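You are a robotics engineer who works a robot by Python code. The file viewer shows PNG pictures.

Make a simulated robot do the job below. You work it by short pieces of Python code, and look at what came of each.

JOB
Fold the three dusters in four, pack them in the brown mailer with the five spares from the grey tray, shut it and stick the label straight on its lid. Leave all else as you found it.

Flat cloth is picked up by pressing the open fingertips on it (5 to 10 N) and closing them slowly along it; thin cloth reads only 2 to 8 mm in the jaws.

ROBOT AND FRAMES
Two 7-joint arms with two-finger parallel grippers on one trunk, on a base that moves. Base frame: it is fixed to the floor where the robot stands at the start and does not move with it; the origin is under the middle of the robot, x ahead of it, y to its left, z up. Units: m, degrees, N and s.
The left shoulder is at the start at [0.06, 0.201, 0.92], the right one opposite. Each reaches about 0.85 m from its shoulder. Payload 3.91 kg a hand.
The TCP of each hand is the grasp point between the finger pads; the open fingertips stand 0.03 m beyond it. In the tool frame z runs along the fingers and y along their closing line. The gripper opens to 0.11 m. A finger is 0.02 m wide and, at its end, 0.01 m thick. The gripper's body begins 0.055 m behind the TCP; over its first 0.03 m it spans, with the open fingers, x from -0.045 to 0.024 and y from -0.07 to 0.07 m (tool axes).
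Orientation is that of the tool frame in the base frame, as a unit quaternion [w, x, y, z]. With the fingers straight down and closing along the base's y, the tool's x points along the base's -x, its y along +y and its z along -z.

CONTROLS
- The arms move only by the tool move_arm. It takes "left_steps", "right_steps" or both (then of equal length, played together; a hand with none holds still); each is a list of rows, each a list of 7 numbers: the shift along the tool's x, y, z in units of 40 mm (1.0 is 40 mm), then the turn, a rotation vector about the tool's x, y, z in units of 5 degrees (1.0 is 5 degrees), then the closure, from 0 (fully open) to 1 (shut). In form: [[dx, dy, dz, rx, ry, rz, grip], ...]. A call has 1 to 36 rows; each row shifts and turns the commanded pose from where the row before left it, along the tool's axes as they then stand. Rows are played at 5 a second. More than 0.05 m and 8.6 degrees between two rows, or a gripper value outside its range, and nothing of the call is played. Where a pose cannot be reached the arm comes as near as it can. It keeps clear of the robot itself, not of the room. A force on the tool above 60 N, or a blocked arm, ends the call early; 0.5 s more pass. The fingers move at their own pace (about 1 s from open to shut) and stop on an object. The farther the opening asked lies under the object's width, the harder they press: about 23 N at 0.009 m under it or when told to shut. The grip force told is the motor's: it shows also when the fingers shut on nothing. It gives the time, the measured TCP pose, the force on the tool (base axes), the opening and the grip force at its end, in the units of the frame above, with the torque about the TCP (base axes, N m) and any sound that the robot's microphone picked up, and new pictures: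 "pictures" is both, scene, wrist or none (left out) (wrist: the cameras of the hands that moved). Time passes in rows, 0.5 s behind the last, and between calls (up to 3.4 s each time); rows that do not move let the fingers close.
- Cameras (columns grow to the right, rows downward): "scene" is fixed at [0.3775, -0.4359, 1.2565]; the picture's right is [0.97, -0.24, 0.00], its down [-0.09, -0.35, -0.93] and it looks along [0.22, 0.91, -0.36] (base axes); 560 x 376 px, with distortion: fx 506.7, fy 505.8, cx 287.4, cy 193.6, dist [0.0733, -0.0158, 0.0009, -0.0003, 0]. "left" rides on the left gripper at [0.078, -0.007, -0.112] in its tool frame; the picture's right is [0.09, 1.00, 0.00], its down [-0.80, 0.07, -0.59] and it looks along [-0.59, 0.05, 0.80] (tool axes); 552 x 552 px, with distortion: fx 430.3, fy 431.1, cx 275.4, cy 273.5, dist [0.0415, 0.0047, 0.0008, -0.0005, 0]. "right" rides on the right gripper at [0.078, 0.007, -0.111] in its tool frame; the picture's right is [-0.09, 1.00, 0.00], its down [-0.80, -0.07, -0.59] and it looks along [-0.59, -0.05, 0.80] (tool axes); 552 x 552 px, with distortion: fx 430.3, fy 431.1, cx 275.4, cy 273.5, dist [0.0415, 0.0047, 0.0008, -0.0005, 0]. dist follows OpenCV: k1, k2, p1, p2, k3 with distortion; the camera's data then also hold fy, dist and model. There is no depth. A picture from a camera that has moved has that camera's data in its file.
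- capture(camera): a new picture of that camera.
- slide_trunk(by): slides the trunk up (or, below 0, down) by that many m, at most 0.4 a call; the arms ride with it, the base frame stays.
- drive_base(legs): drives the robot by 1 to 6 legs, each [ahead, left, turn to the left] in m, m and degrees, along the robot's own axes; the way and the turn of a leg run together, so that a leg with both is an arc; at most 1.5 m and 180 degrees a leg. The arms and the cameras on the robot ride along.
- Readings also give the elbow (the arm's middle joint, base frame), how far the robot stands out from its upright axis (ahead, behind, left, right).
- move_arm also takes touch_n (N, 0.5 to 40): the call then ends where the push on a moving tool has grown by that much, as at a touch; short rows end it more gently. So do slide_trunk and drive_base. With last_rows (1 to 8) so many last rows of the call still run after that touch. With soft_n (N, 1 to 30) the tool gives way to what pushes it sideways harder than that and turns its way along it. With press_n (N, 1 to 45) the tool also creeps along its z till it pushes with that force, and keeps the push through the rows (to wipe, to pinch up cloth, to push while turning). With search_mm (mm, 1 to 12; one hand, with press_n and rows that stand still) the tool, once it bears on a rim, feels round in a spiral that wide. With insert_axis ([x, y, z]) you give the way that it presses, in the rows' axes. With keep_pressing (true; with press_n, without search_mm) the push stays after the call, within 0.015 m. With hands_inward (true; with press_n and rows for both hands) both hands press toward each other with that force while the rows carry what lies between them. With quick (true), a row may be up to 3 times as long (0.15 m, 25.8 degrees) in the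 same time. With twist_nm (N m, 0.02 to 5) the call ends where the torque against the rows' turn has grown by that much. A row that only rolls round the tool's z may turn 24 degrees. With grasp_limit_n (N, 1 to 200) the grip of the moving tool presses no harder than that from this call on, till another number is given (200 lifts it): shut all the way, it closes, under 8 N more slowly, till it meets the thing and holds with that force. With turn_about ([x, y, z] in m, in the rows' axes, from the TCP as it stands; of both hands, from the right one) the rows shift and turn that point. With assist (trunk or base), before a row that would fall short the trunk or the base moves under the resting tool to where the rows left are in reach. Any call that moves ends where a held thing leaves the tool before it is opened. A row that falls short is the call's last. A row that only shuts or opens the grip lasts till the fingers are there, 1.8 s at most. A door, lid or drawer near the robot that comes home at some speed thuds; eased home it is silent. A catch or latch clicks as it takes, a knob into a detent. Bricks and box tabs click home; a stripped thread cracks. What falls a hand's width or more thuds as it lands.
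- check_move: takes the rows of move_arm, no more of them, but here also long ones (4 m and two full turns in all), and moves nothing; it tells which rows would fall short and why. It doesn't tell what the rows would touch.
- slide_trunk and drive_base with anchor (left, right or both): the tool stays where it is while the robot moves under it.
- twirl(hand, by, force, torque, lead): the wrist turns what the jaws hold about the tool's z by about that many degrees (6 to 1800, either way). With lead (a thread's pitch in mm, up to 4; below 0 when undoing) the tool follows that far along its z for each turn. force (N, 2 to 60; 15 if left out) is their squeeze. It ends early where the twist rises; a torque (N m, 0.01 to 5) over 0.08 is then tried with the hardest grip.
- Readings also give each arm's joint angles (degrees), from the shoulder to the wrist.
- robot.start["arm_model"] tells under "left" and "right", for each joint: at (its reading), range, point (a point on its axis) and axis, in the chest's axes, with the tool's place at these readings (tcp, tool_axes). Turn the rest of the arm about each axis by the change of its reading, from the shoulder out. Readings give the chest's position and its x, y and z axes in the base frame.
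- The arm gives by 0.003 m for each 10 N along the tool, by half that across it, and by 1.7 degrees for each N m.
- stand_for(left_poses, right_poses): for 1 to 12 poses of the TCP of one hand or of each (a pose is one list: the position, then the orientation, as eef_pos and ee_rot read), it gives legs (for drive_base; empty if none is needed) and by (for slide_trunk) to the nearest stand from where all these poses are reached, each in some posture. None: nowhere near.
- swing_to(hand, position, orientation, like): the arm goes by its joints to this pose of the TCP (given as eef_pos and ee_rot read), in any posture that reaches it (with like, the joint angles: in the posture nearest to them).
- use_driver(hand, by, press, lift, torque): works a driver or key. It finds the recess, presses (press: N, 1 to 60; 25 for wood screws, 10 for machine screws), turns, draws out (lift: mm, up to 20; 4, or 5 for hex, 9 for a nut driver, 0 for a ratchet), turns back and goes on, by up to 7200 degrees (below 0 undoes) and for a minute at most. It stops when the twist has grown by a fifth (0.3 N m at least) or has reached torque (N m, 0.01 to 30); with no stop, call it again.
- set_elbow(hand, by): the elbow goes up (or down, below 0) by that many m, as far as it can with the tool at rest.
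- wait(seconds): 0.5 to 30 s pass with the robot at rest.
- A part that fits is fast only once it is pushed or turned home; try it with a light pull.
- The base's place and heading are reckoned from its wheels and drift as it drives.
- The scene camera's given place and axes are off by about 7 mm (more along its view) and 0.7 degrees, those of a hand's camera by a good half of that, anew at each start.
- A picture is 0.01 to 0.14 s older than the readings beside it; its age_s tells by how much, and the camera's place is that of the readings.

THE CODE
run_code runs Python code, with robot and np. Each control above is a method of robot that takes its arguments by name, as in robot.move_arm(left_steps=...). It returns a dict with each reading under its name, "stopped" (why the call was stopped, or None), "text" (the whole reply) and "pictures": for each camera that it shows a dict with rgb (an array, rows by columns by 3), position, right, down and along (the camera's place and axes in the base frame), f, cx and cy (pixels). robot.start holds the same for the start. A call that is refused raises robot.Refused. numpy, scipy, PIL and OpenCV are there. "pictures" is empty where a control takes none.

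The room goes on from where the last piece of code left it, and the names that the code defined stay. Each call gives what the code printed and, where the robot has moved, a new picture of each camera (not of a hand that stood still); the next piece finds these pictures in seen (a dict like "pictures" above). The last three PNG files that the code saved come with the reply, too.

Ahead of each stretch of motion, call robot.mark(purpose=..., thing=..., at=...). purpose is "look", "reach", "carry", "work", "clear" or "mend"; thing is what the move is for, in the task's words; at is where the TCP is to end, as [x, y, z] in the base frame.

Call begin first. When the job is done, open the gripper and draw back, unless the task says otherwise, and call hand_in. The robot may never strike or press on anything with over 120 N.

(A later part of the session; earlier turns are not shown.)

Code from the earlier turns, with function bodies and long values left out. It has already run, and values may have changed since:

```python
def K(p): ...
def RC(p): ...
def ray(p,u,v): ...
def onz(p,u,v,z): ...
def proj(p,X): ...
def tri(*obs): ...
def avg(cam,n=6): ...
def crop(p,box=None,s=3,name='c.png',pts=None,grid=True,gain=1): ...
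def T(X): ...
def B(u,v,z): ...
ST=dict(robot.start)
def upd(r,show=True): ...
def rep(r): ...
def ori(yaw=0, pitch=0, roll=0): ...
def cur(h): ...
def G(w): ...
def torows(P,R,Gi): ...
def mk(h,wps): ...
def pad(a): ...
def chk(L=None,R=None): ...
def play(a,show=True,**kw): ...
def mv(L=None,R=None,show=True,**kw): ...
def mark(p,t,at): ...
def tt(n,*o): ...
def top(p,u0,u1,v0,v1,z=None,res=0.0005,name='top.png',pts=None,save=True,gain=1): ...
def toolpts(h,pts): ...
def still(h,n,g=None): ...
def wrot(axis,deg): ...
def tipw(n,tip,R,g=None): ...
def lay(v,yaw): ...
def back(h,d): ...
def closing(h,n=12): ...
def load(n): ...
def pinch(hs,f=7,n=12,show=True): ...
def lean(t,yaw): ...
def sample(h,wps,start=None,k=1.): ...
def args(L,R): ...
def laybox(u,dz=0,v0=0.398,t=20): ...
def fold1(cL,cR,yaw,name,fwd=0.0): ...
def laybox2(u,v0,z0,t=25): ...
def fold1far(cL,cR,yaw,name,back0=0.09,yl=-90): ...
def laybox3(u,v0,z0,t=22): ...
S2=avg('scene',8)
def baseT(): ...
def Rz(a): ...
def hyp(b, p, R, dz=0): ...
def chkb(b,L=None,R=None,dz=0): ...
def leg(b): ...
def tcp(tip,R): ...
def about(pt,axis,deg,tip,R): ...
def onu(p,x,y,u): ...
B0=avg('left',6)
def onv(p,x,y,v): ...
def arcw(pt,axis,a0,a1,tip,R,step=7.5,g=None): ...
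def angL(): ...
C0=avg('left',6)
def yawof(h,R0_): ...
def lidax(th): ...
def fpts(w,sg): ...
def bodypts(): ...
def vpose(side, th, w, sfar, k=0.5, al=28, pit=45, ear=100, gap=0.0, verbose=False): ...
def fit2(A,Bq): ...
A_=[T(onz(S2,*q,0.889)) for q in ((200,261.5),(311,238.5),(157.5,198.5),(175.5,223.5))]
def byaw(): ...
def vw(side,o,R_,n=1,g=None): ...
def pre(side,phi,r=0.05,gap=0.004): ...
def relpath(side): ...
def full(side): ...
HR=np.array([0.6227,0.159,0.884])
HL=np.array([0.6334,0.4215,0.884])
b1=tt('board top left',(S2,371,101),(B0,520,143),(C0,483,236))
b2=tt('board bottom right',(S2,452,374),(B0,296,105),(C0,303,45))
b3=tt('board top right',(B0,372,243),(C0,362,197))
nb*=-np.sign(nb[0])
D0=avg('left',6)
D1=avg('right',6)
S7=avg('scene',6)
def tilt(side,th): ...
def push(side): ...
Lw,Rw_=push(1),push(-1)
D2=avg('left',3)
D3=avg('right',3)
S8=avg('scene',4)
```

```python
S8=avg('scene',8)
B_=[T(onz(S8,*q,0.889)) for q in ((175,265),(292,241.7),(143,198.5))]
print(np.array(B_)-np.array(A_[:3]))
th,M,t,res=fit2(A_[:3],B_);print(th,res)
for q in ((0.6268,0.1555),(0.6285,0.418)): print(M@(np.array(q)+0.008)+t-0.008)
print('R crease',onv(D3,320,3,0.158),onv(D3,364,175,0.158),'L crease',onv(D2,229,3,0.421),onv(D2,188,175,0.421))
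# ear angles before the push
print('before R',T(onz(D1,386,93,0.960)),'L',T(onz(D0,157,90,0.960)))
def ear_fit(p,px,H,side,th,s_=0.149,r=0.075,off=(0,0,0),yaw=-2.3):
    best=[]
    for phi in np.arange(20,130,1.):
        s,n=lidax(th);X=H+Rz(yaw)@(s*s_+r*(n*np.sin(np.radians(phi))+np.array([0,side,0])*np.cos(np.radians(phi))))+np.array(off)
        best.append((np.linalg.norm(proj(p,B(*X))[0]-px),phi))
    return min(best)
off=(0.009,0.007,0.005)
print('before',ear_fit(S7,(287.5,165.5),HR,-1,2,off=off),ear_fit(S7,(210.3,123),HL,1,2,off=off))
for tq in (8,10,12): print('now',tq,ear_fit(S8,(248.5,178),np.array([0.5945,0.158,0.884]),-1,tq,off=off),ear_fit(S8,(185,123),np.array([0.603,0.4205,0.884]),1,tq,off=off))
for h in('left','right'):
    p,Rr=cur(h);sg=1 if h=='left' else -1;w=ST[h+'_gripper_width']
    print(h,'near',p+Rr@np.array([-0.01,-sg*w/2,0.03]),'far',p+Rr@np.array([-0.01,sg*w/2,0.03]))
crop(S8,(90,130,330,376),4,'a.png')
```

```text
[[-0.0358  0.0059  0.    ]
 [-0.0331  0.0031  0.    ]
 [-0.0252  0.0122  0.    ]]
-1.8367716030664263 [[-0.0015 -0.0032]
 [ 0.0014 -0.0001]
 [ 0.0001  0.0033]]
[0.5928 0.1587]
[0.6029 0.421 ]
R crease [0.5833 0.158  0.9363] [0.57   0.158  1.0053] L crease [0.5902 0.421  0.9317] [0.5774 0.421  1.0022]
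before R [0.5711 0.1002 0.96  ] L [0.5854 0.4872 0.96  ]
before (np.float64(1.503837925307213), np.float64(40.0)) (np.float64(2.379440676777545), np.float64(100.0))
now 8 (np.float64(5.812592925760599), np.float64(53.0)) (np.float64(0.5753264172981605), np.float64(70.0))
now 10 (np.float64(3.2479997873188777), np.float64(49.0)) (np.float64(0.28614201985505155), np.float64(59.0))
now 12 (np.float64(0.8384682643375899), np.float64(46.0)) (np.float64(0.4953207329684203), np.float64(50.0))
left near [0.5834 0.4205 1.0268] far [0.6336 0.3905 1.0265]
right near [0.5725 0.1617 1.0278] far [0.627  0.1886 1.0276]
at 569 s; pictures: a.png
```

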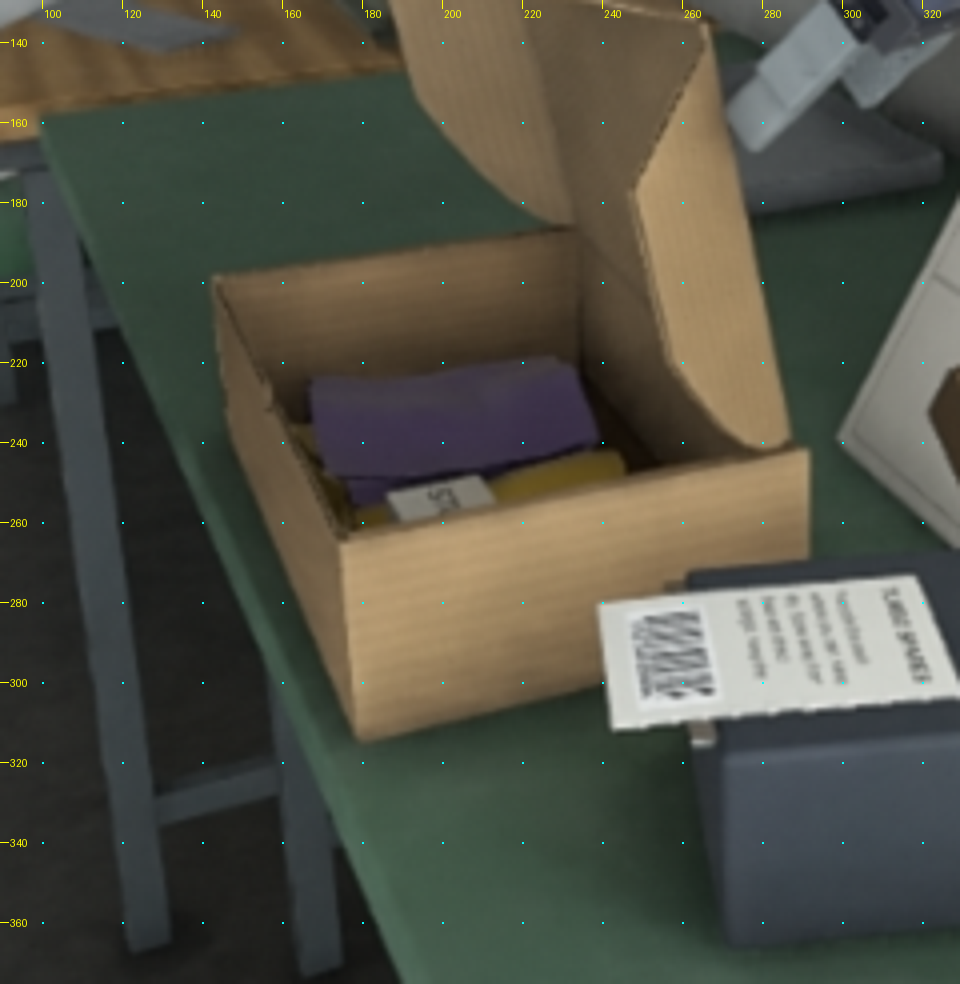

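```python
HR=np.array([0.5930,0.1585,0.884]);HL=np.array([0.6010,0.4212,0.884]);print(byaw())
def vp2(side,th,sn_,dn,sf,L=-0.009,ov=0.030,cn=0.15,gap=0.0,verbose=False,fl=65):
    # near finger touches at (sn_, dn in front of the lid, L outside the crease); far finger at sf behind the lid, ov further in
    s,n=lidax(th);wv=np.array([0,side,0.])
    Pn=s*sn_+n*dn+wv*(L+0.0015);Pf=s*sf-n*(0.0015+gap)+wv*(L-ov)
    d=Pf-Pn;w=np.linalg.norm(d);y=d/w
    best=None
    for a in np.radians(np.arange(5,89,0.1)):
        t=np.sqrt(1-cn**2)*(s*np.cos(a)+wv*np.sin(a))-n*cn
        if best is None or abs(t@y)<best[0]: best=(abs(t@y),t,a)
    z=-best[1];z-=y*(z@y);z/=np.linalg.norm(z);yy=y*side;x=np.cross(yy,z);R_=np.c_[x,yy,z]
    o=(Pn+Pf)/2+0.0105*x-0.03*z
    N=fpts(w,-side)@R_.T+o;F=fpts(w,side)@R_.T+o;Bp=bodypts()@R_.T+o
    if verbose:
        f=s*np.cos(np.radians(fl))+n*np.sin(np.radians(fl))
        fls=[(Bp-(s*0.181+r*f)) for r in np.linspace(0,0.078,8)]+[Bp-s*q for q in np.linspace(0.1,0.181,6)]
        dfl=min(np.sqrt(e[:,0]**2+e[:,2]**2+np.maximum(e@wv+0.003,0)**2).min() for e in fls)
        m=F@wv<0
        print('th %2d w %.3f pitch %.0f | far max n %.4f | near min w %.4f low %.3f | body low %.3f flap %.3f tcp'%(th,w,np.degrees(best[2]),(F[m]@n).max() if m.any() else 9,(N@wv).min(),N[:,2].min(),Bp[:,2].min(),dfl),o.round(3),'tail',(-z).round(2))
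    return o,R_,w
def vw2(side,n,*a,**k):
    o,R_,w=vp2(side,*a,**k);return vw(side,o,R_,n,G(w))
TP=[(4,0.138,0.054,0.172),(12,0.134,0.054,0.162),(20,0.130,0.053,0.151),(28,0.126,0.052,0.141),(36,0.123,0.050,0.133),(47,0.125,0.047,0.130),(58,0.132,0.044,0.132)]
vp2(-1,4,0.132,0.046,0.166,L=0.06,gap=0.008,verbose=True)
for q in TP: vp2(-1,*q,cn=np.interp(q[0],[4,58],[0.12,0.40]),verbose=True)
def seq(side): return [vw2(side,1,4,0.132,0.046,0.166,L=0.06,gap=0.008,cn=0.12)]+[vw2(side,1,*q,cn=np.interp(q[0],[4,58],[0.12,0.40])) for q in TP]
chkb(None,[(w[1],w[2]) for w in seq(1)],[(w[1],w[2]) for w in seq(-1)])
```

```text
-1.744288621935929
th  4 w 0.072 pitch 58 | far max n 9.0000 | near min w 0.0615 low 0.111 | body low 0.120 flap 0.105 tcp [-0.018 -0.074  0.157] tail [ 0.11 -0.84  0.54]
th  4 w 0.072 pitch 55 | far max n -0.0015 | near min w -0.0075 low 0.117 | body low 0.132 flap 0.044 tcp [-0.027 -0.005  0.163] tail [ 0.08 -0.82  0.57]
th 12 w 0.070 pitch 54 | far max n -0.0015 | near min w -0.0075 low 0.104 | body low 0.128 flap 0.041 tcp [-0.048 -0.005  0.151] tail [ 0.04 -0.8   0.6 ]
th 20 w 0.066 pitch 51 | far max n -0.0015 | near min w -0.0075 low 0.090 | body low 0.121 flap 0.037 tcp [-0.065 -0.004  0.137] tail [-0.02 -0.76  0.65]
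th 28 w 0.064 pitch 48 | far max n -0.0015 | near min w -0.0075 low 0.075 | body low 0.108 flap 0.032 tcp [-0.079 -0.004  0.122] tail [-0.09 -0.72  0.69]
th 36 w 0.061 pitch 45 | far max n -0.0015 | near min w -0.0075 low 0.060 | body low 0.095 flap 0.028 tcp [-0.091 -0.003  0.107] tail [-0.16 -0.68  0.71]
th 47 w 0.058 pitch 43 | far max n -0.0015 | near min w -0.0075 low 0.043 | body low 0.079 flap 0.028 tcp [-0.108 -0.002  0.09 ] tail [-0.27 -0.64  0.72]
th 58 w 0.055 pitch 39 | far max n -0.0015 | near min w -0.0075 low 0.028 | body low 0.063 flap 0.031 tcp [-0.126 -0.     0.073] tail [-0.39 -0.58  0.72]
every row is in reach
at 569 s; pictures: scene
```

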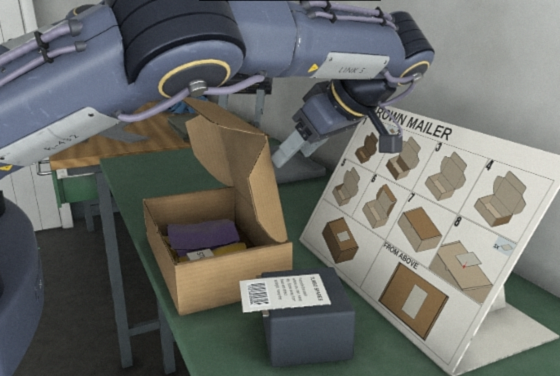

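```python
def backoff(side):
    h='left' if side>0 else 'right';p,Rr=cur(h)
    e=vw2(side,5,4,0.132,0.040,0.166,L=0.066,gap=0.012,cn=0.12)
    return [(4,p+np.array([-0.002,side*0.035,0.0]),None,None),e]
Lw,Rw_=backoff(1),backoff(-1)
mark('mend','side ears of the mailer',Rw_[-1][1])
chk(Lw,Rw_);mv(Lw,Rw_)
E0=avg('left',4);E1=avg('right',4);S9=avg('scene',6)
crop(E0,(0,0,552,340),2,'a.png',gain=1.3);crop(E1,(0,0,552,340),2,'b.png');crop(S9,(130,90,330,320),4.5,'c.png')
```

```text
left_steps 9 max step 0.012 6.550000000000001
right_steps 9 max step 0.012 6.550000000000001
every row is in reach
t 572.2 stopped: None
  left T [0.59   0.5022 1.0418] F [ 0.4  0.1 -0.4] w 0.0715 gf 0.0 q [47.6, 59.5, 69.7, 70.6, -19.1, 82.0, -126.5]
  right T [0.5758 0.0803 1.0416] F [-0.6 -0.5 -0.7] w 0.0718 gf 0.1 q [48.8, 48.5, 56.4, 78.4, -4.0, 74.0, -134.6]
  > left joints allow a turn about the tool's z of: [70.0, -340.0]
  > right joints allow a turn about the tool's z of: [340.0, -70.0]
at 572 s; pictures: scene, right, left, a.png, b.png, c.png
```

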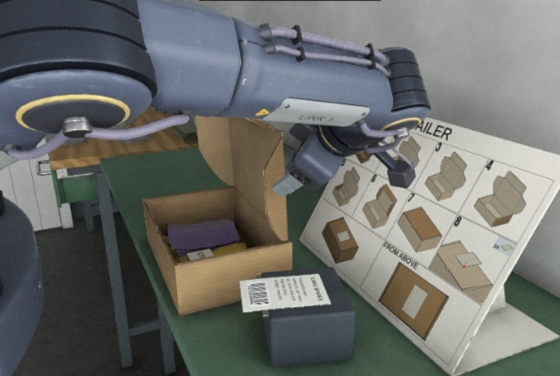

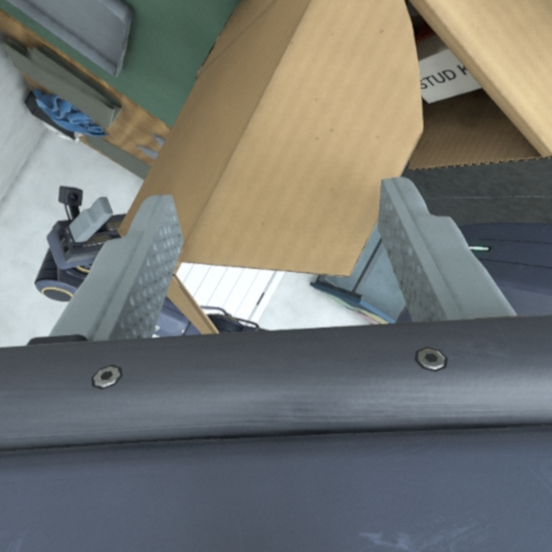

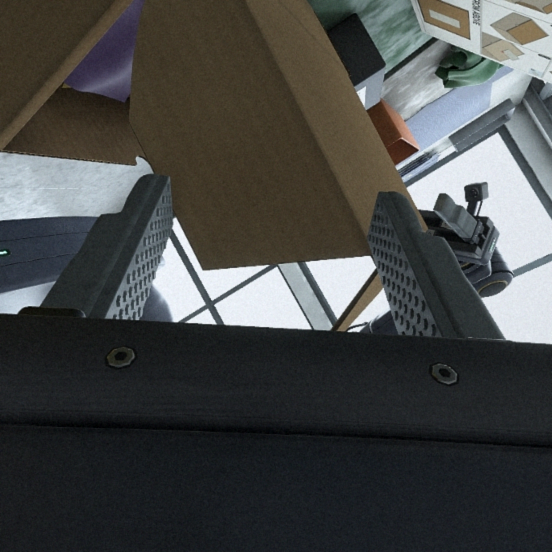

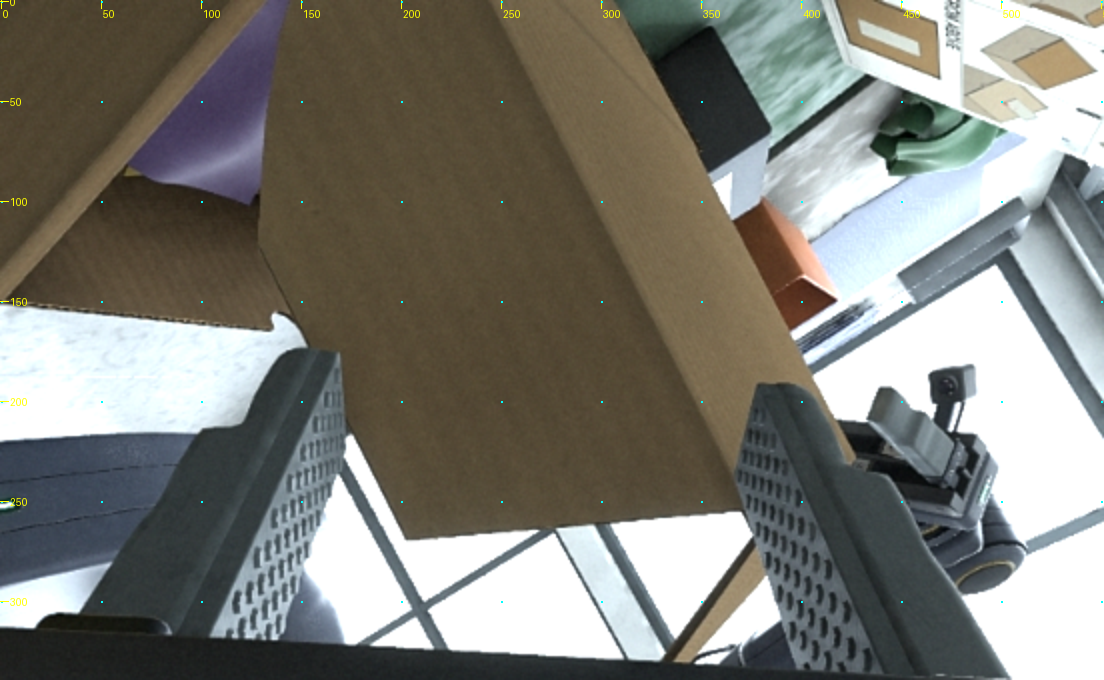

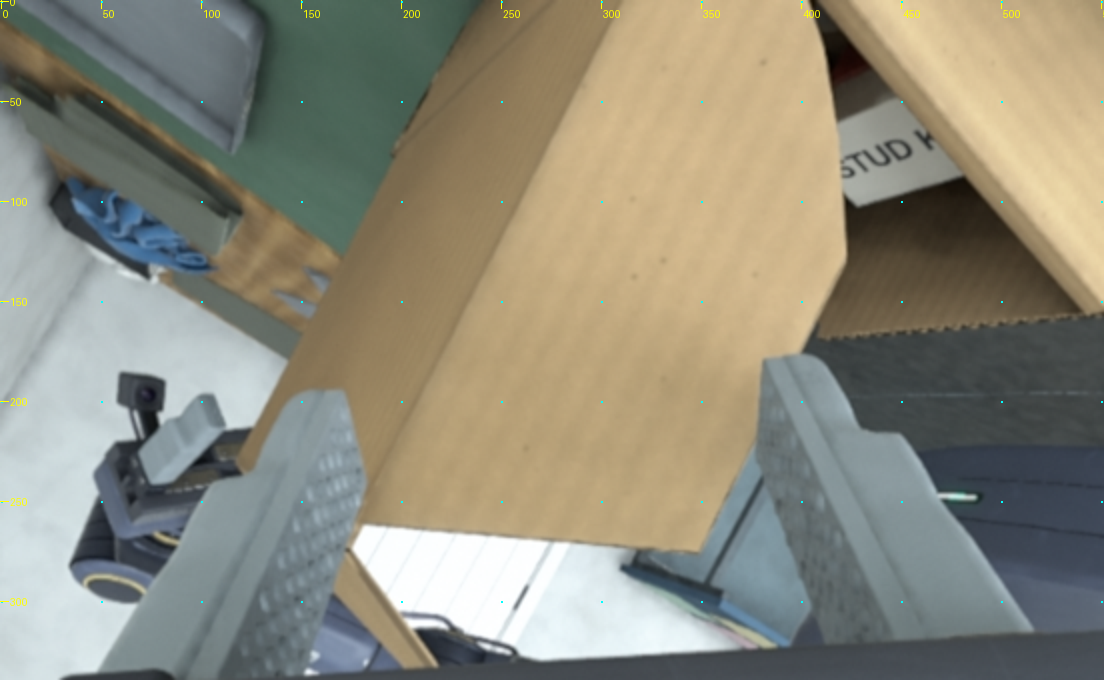

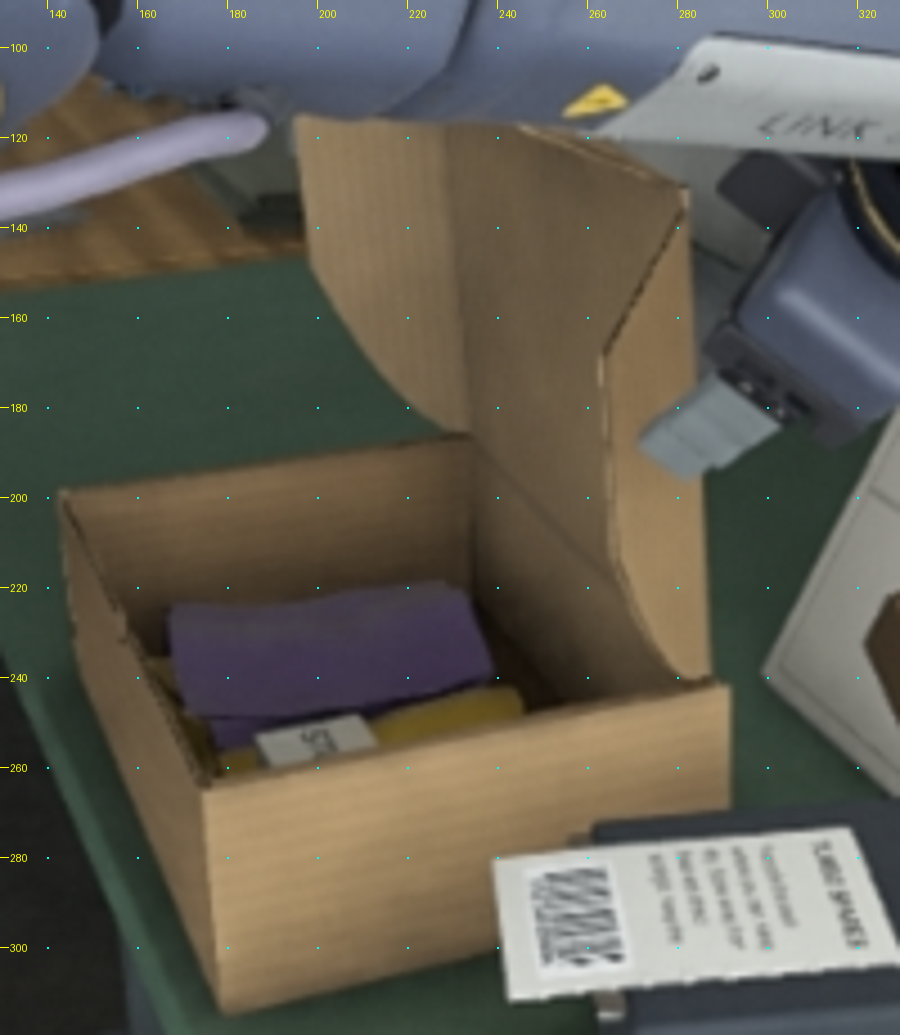

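```python
from scipy.optimize import least_squares
def earpt(H,side,th,phi,s_,r):
    s,n=lidax(th);return H+Rz(byaw())@(s*s_+r*(n*np.sin(np.radians(phi))+np.array([0,side,0])*np.cos(np.radians(phi))))
def fit_side(p,side,pts,line,x0=(4,45,0,0)):
    H0=HL if side>0 else HR
    def f(x):
        H=H0+[x[2],0,x[3]];r=[]
        for (s_,rr),px in pts: r+=list(proj(p,B(*earpt(H,side,x[0],x[1],s_,rr)))[0]-px)
        a=proj(p,B(*earpt(H,side,x[0],0,0.03,0)))[0];b_=proj(p,B(*earpt(H,side,x[0],0,0.15,0)))[0];d=(b_-a)/np.linalg.norm(b_-a)
        for px in line: e=np.array(px)-a;r.append(e[0]*d[1]-e[1]*d[0])
        return r+[x[3]*200]
    s=least_squares(f,x0);print(side,s.x.round(4),np.round(s.fun,1));return s.x
xr=fit_side(E1,-1,[((0.149,0.075),(350,275)),((0.078,0.075),(423,129)),((0.173,0),(180,261))],[(308,0),(245,125)])
xl=fit_side(E0,1,[((0.149,0.075),(203,269)),((0.078,0.075),(129,122)),((0.173,0),(371,255))],[(246,0),(310,128)])
for h,side,x in(('right',-1,xr),('left',1,xl)):
    p,Rr=cur(h);H=(HL if side>0 else HR)+[x[2],0,x[3]];N=(fpts(ST[h+'_gripper_width'],-side)@Rr.T+p-H)@Rz(byaw());s,n=lidax(x[0])
    dn=N@n;L=N[:,1]*side;ph=np.radians(x[1]);gapL=L-dn/np.tan(ph);j=np.argmin(gapL);print(h,'first contact dn',dn[j],'r',dn[j]/np.sin(ph),'s',N[j]@s,'gap',gapL[j])
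```

```text
-1 [ 3.5132 47.4481  0.0036 -0.0014] [-0.6  2.8 -2.  -1.1  1.7 -2.4  0.6 -1.6 -0.3]
1 [ 3.2023 46.383   0.0052 -0.004 ] [ 0.3  2.   2.5 -0.9 -1.4 -1.9 -0.1  1.4 -0.8]
right first contact dn 0.050150173733541484 r 0.06807725977612869 s 0.12906605220052372 gap 0.02291637487022051
left first contact dn 0.050912691277922986 r 0.07032463493693272 s 0.1318185083951081 gap 0.022003058652975277
at 572 s; pictures: none, as the robot has not moved
```

```python
HR=np.array([0.5950,0.1585,0.884]);HL=np.array([0.6040,0.4212,0.884])
def push1(side): return [vw2(side,3,4,0.133,0.043,0.167,L=0.044,gap=0.010,cn=0.12),vw2(side,3,4,0.134,0.051,0.168,L=0.030,gap=0.006,cn=0.12),vw2(side,3,4,0.135,0.057,0.169,L=0.016,gap=0.004,cn=0.12)]
Lw,Rw_=push1(1),push1(-1)
mark('work','side ears of the mailer',Rw_[-1][1])
mv(Lw,Rw_,touch_n=6)
E2=avg('left',3);E3=avg('right',3);S10=avg('scene',4)
crop(E2,(0,0,552,340),2,'a.png',gain=1.3);crop(E3,(0,0,552,340),2,'b.png');crop(S10,(130,90,330,320),4.5,'c.png')
```

```text
t 574.9 stopped: None
  left T [0.5774 0.4527 1.044 ] F [ 0.8  1.7 -0.2] w 0.0775 gf 0.3 q [46.1, 59.3, 70.2, 77.6, -18.2, 75.2, -118.8]
  right T [0.567  0.1283 1.0429] F [-0.1 -1.5 -0.5] w 0.0763 gf 0.4 q [45.9, 47.6, 55.9, 84.3, -1.7, 67.3, -127.9]
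  > left joints allow a turn about the tool's z of: [80.0, -330.0]
  > right joints allow a turn about the tool's z of: [330.0, -80.0]
at 575 s; pictures: scene, right, left, a.png, b.png, c.png
```

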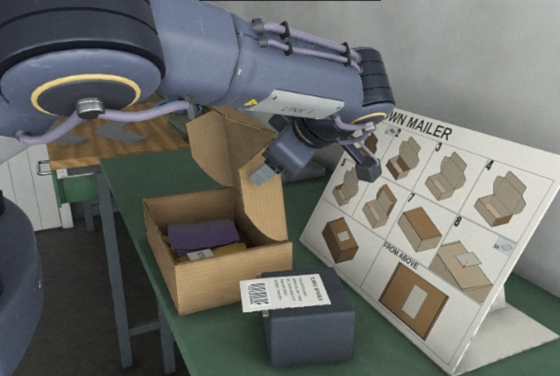

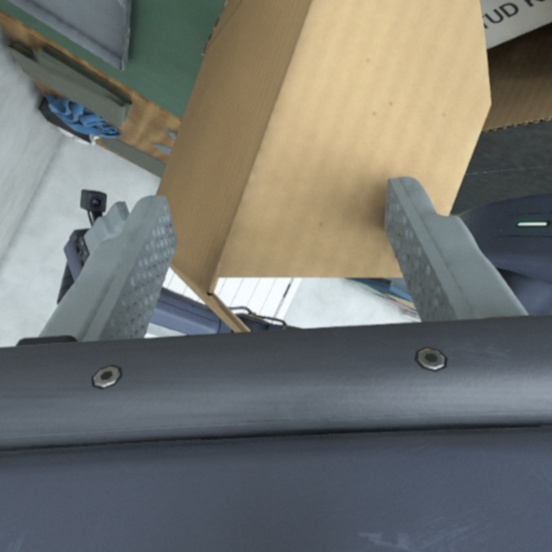

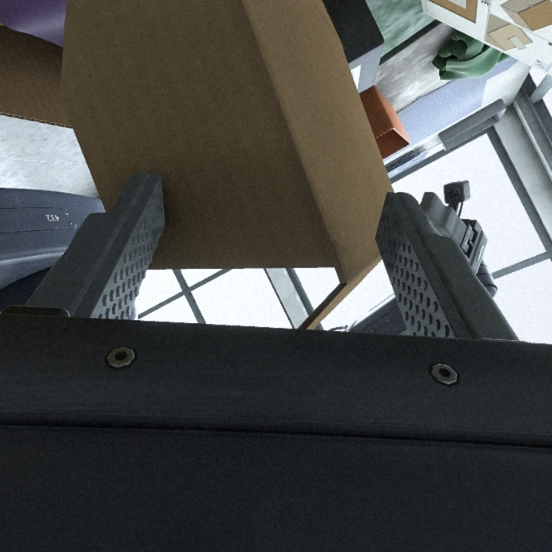

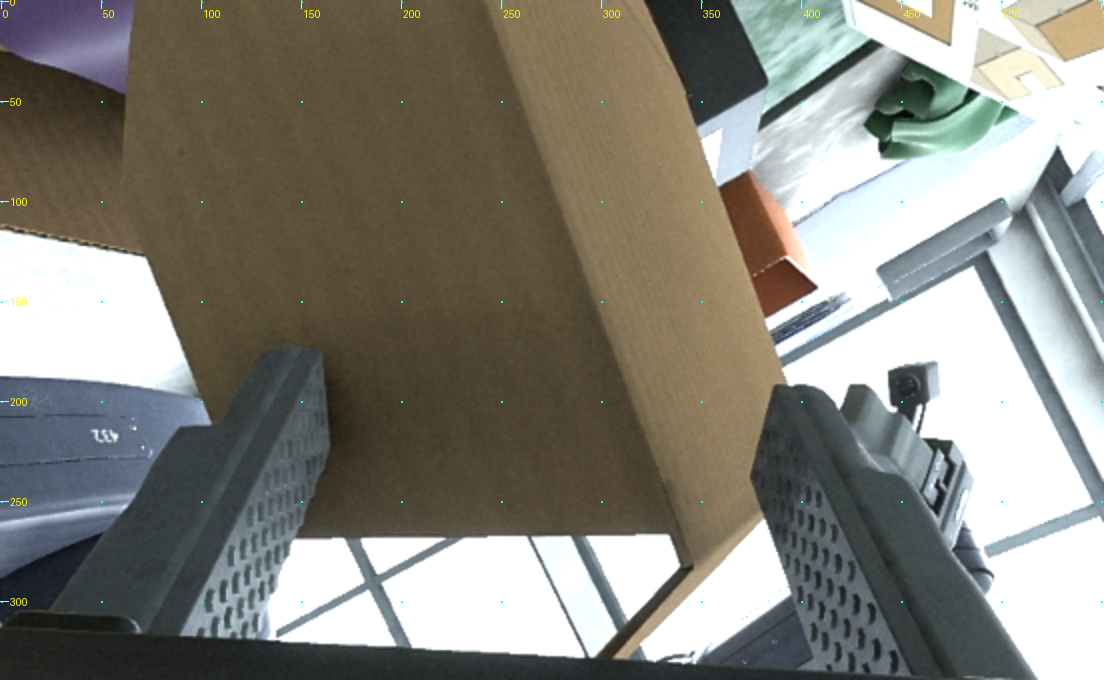

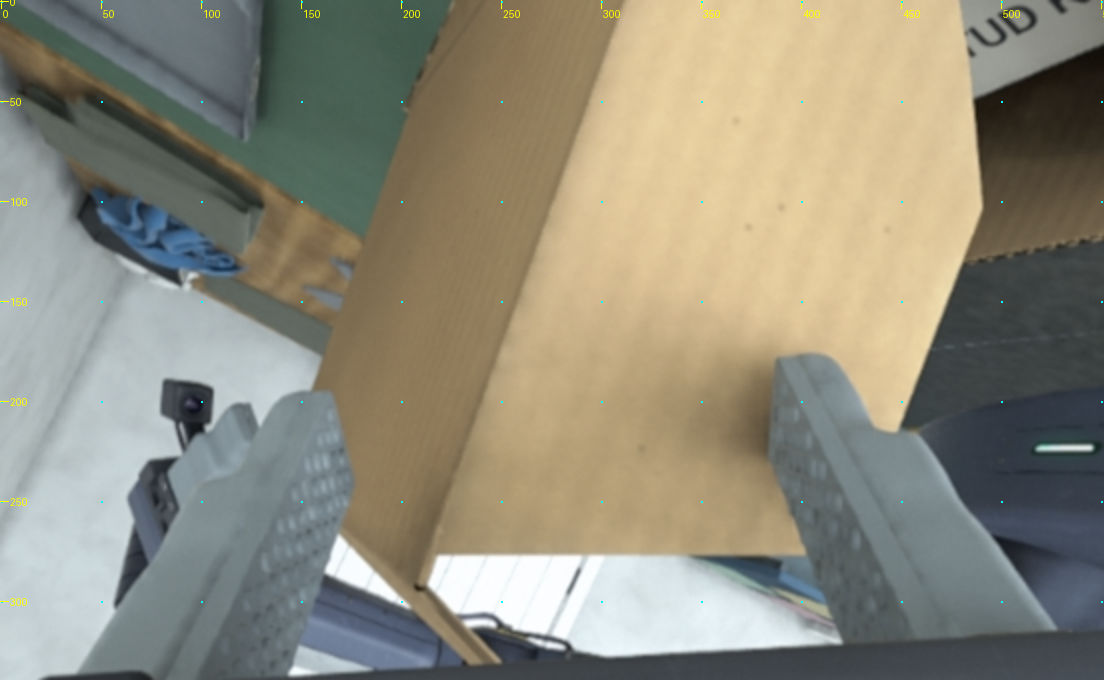

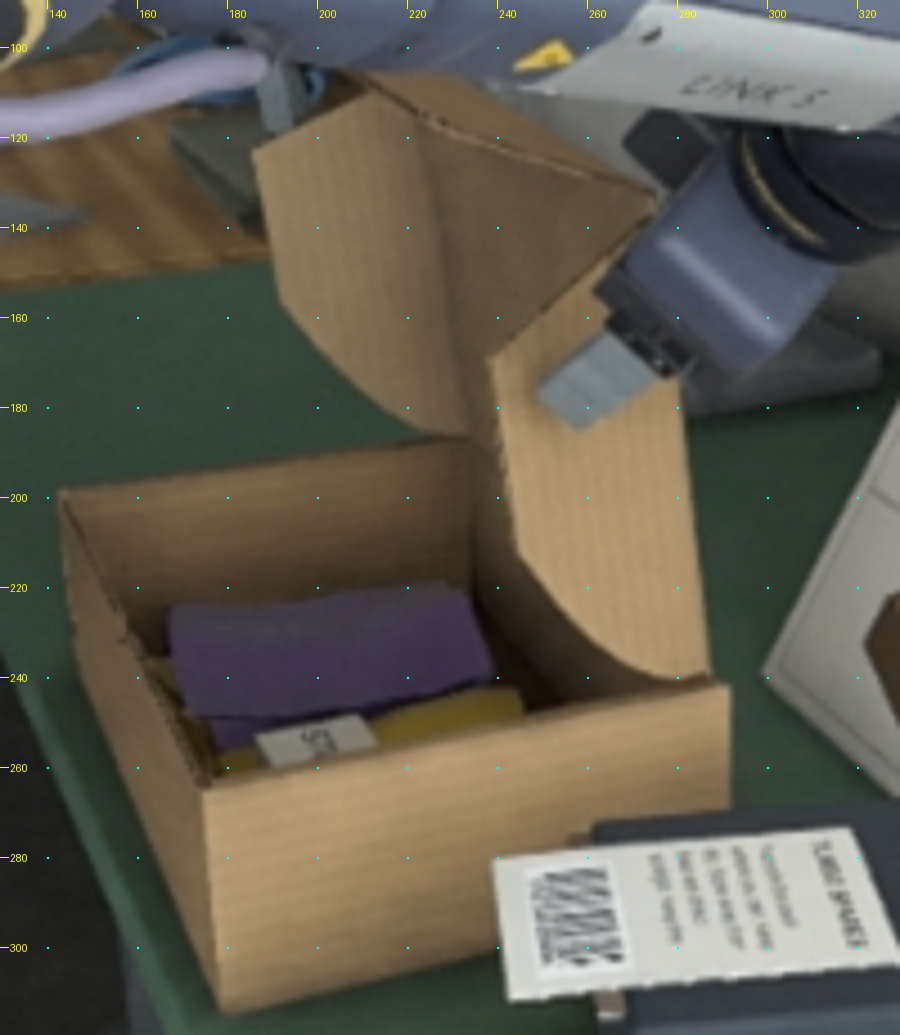

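```python
CN=lambda th:np.interp(th,[4,58],[0.12,0.40])
def push2(side):
    W=[vw2(side,2,7,0.137,0.051,0.171,L=0.003,gap=0.004,cn=0.13),vw2(side,2,8,0.137,0.050,0.171,L=-0.009,gap=0.0,cn=0.14)]
    for q in ((14,0.133,0.051,0.161),(21,0.129,0.051,0.150),(28,0.125,0.050,0.140)): W.append(vw2(side,2,*q,cn=CN(q[0])))
    return W
Lw,Rw_=push2(1),push2(-1)
mark('work','lid of the mailer',Rw_[-1][1])
mv(Lw,Rw_,touch_n=7)
E4=avg('left',3);E5=avg('right',3);S11=avg('scene',4)
crop(E4,(0,0,552,340),2,'a.png',gain=1.3);crop(E5,(0,0,552,340),2,'b.png');crop(S11,(120,90,320,320),4.5,'c.png')
```

```text
t 579.0 stopped: None
  left T [0.5253 0.4274 1.0062] F [0.3 2.  0.4] w 0.0626 gf 0.4 q [53.1, 51.0, 70.5, 101.8, -28.1, 52.2, -120.7]
  right T [0.5165 0.1576 1.0068] F [ 0.3 -2.5  0.8] w 0.0625 gf 1.2 q [49.8, 38.1, 57.3, 107.1, -8.7, 42.7, -133.1]
  > left joints allow a turn about the tool's z of: [80.0, -350.0]
  > right joints allow a turn about the tool's z of: [350.0, -80.0]
at 579 s; pictures: scene, right, left, a.png, b.png, c.png
```

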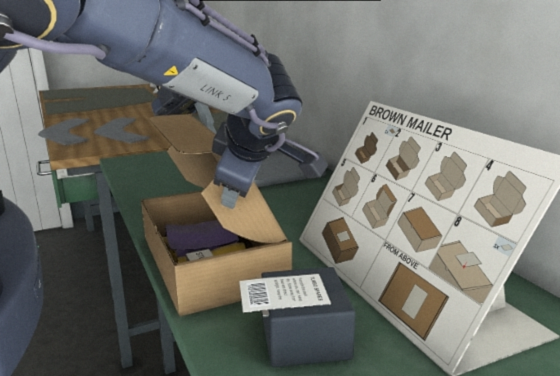

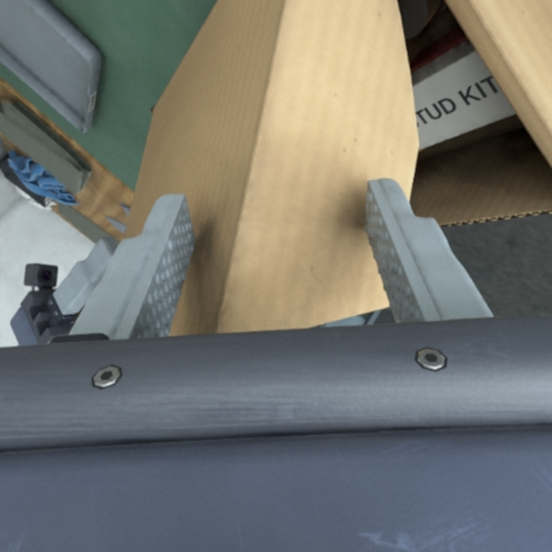

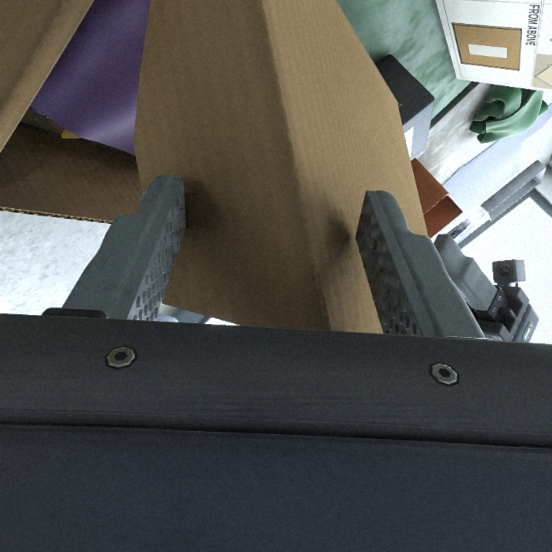

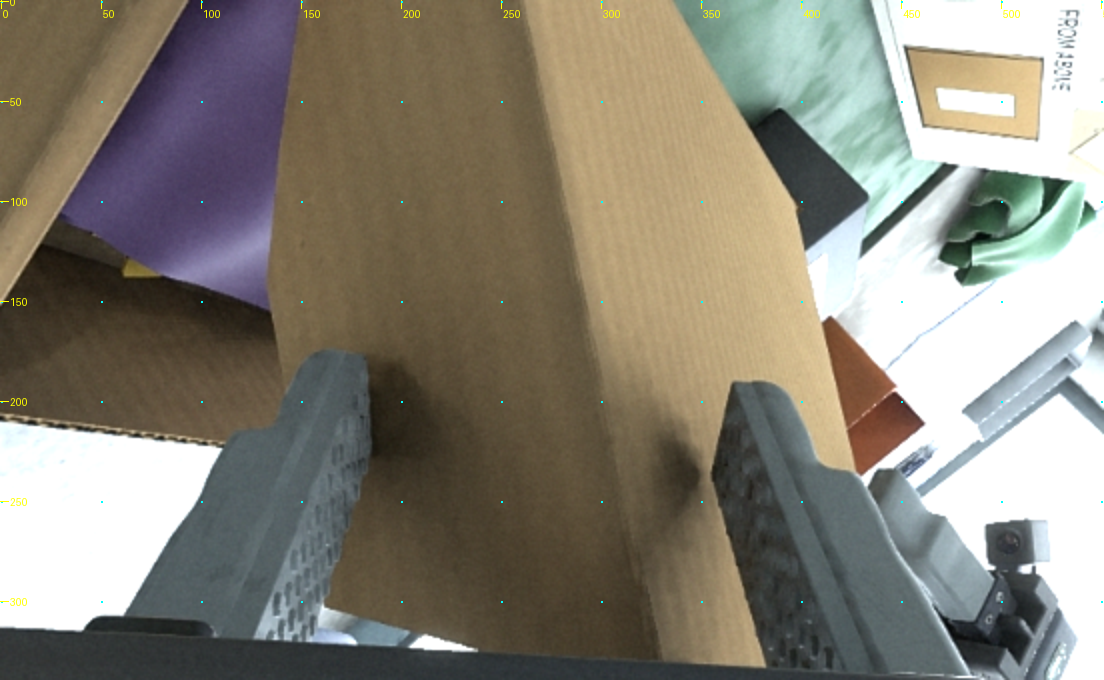

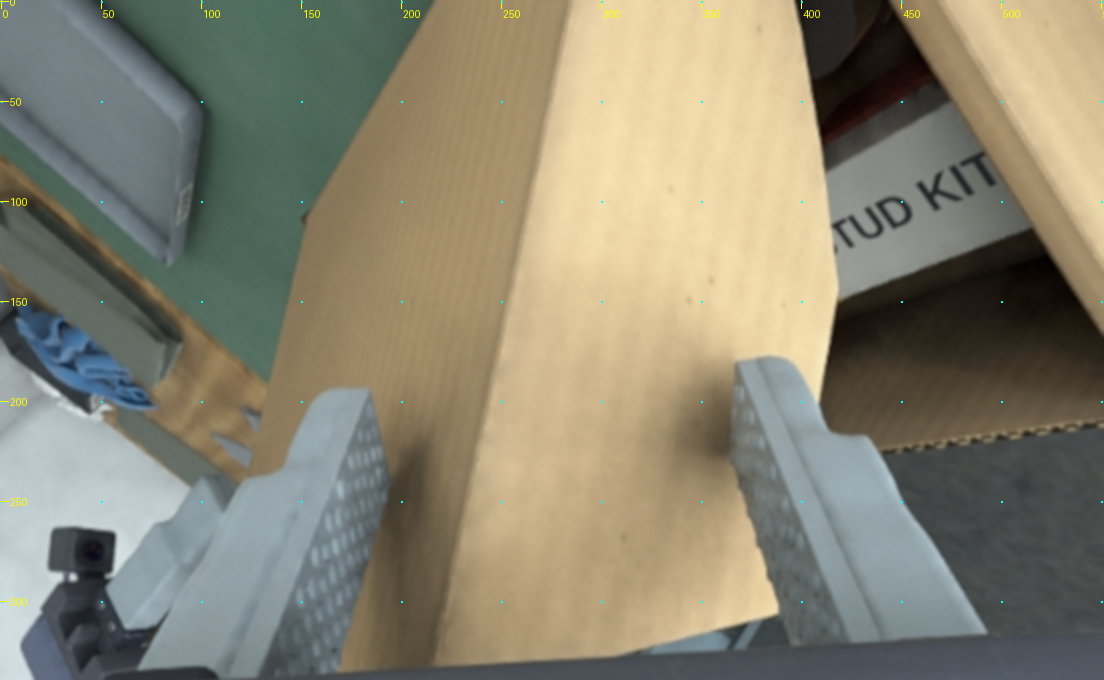

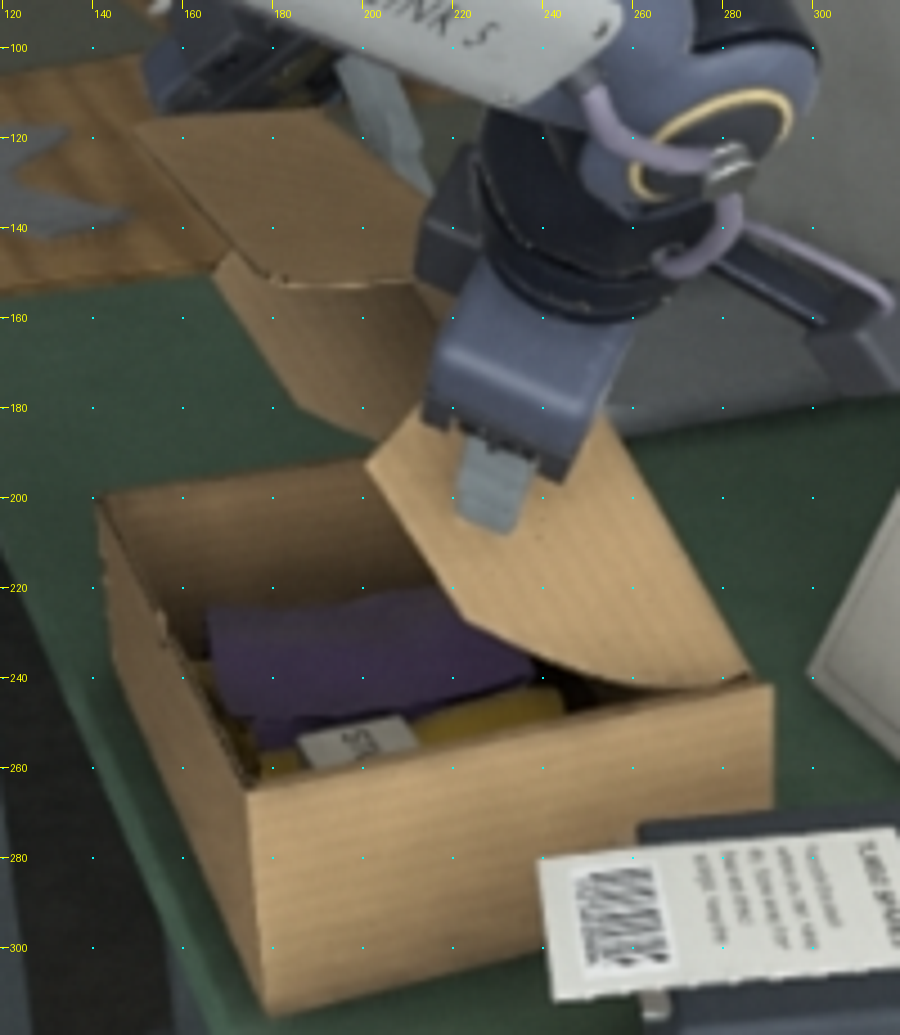

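```python
HR=np.array([0.5945,0.1585,0.884]);HL=np.array([0.6010,0.4212,0.884])
def push3(side): return [vw2(side,2,*q,L=Lq,cn=CN(q[0])) for q,Lq in (((36,0.123,0.049,0.134),-0.008),((46,0.125,0.047,0.131),-0.007),((57,0.130,0.044,0.131),-0.005))]
Lw,Rw_=push3(1),push3(-1)
mv(Lw,Rw_,touch_n=7)
E6=avg('left',3);E7=avg('right',3);S12=avg('scene',4)
crop(E6,(0,0,552,340),2,'a.png',gain=1.3);crop(E7,(0,0,552,340),2,'b.png');crop(S12,(100,110,320,330),4.5,'c.png');print(T(ST['left_elbow']),T(ST['right_elbow']))
```

```text
t 582.4 stopped: None
  left T [0.4778 0.4288 0.9579] F [-0.2  2.4  0.8] w 0.0555 gf 1.4 q [58.6, 39.8, 62.1, 126.1, -45.2, 17.3, -118.0]
  right T [0.4713 0.1571 0.9579] F [ 0.3 -1.1  0.7] w 0.0555 gf 1.4 q [52.9, 31.5, 52.3, 129.6, -19.3, 8.7, -138.2]
  > left joints allow a turn about the tool's z of: [80.0, -360.0]
  > right joints allow a turn about the tool's z of: [360.0, -80.0]
[0.2244 0.7558 1.26  ] [ 0.2266 -0.1406  1.302 ]
at 582 s; pictures: scene, right, left, a.png, b.png, c.png
```

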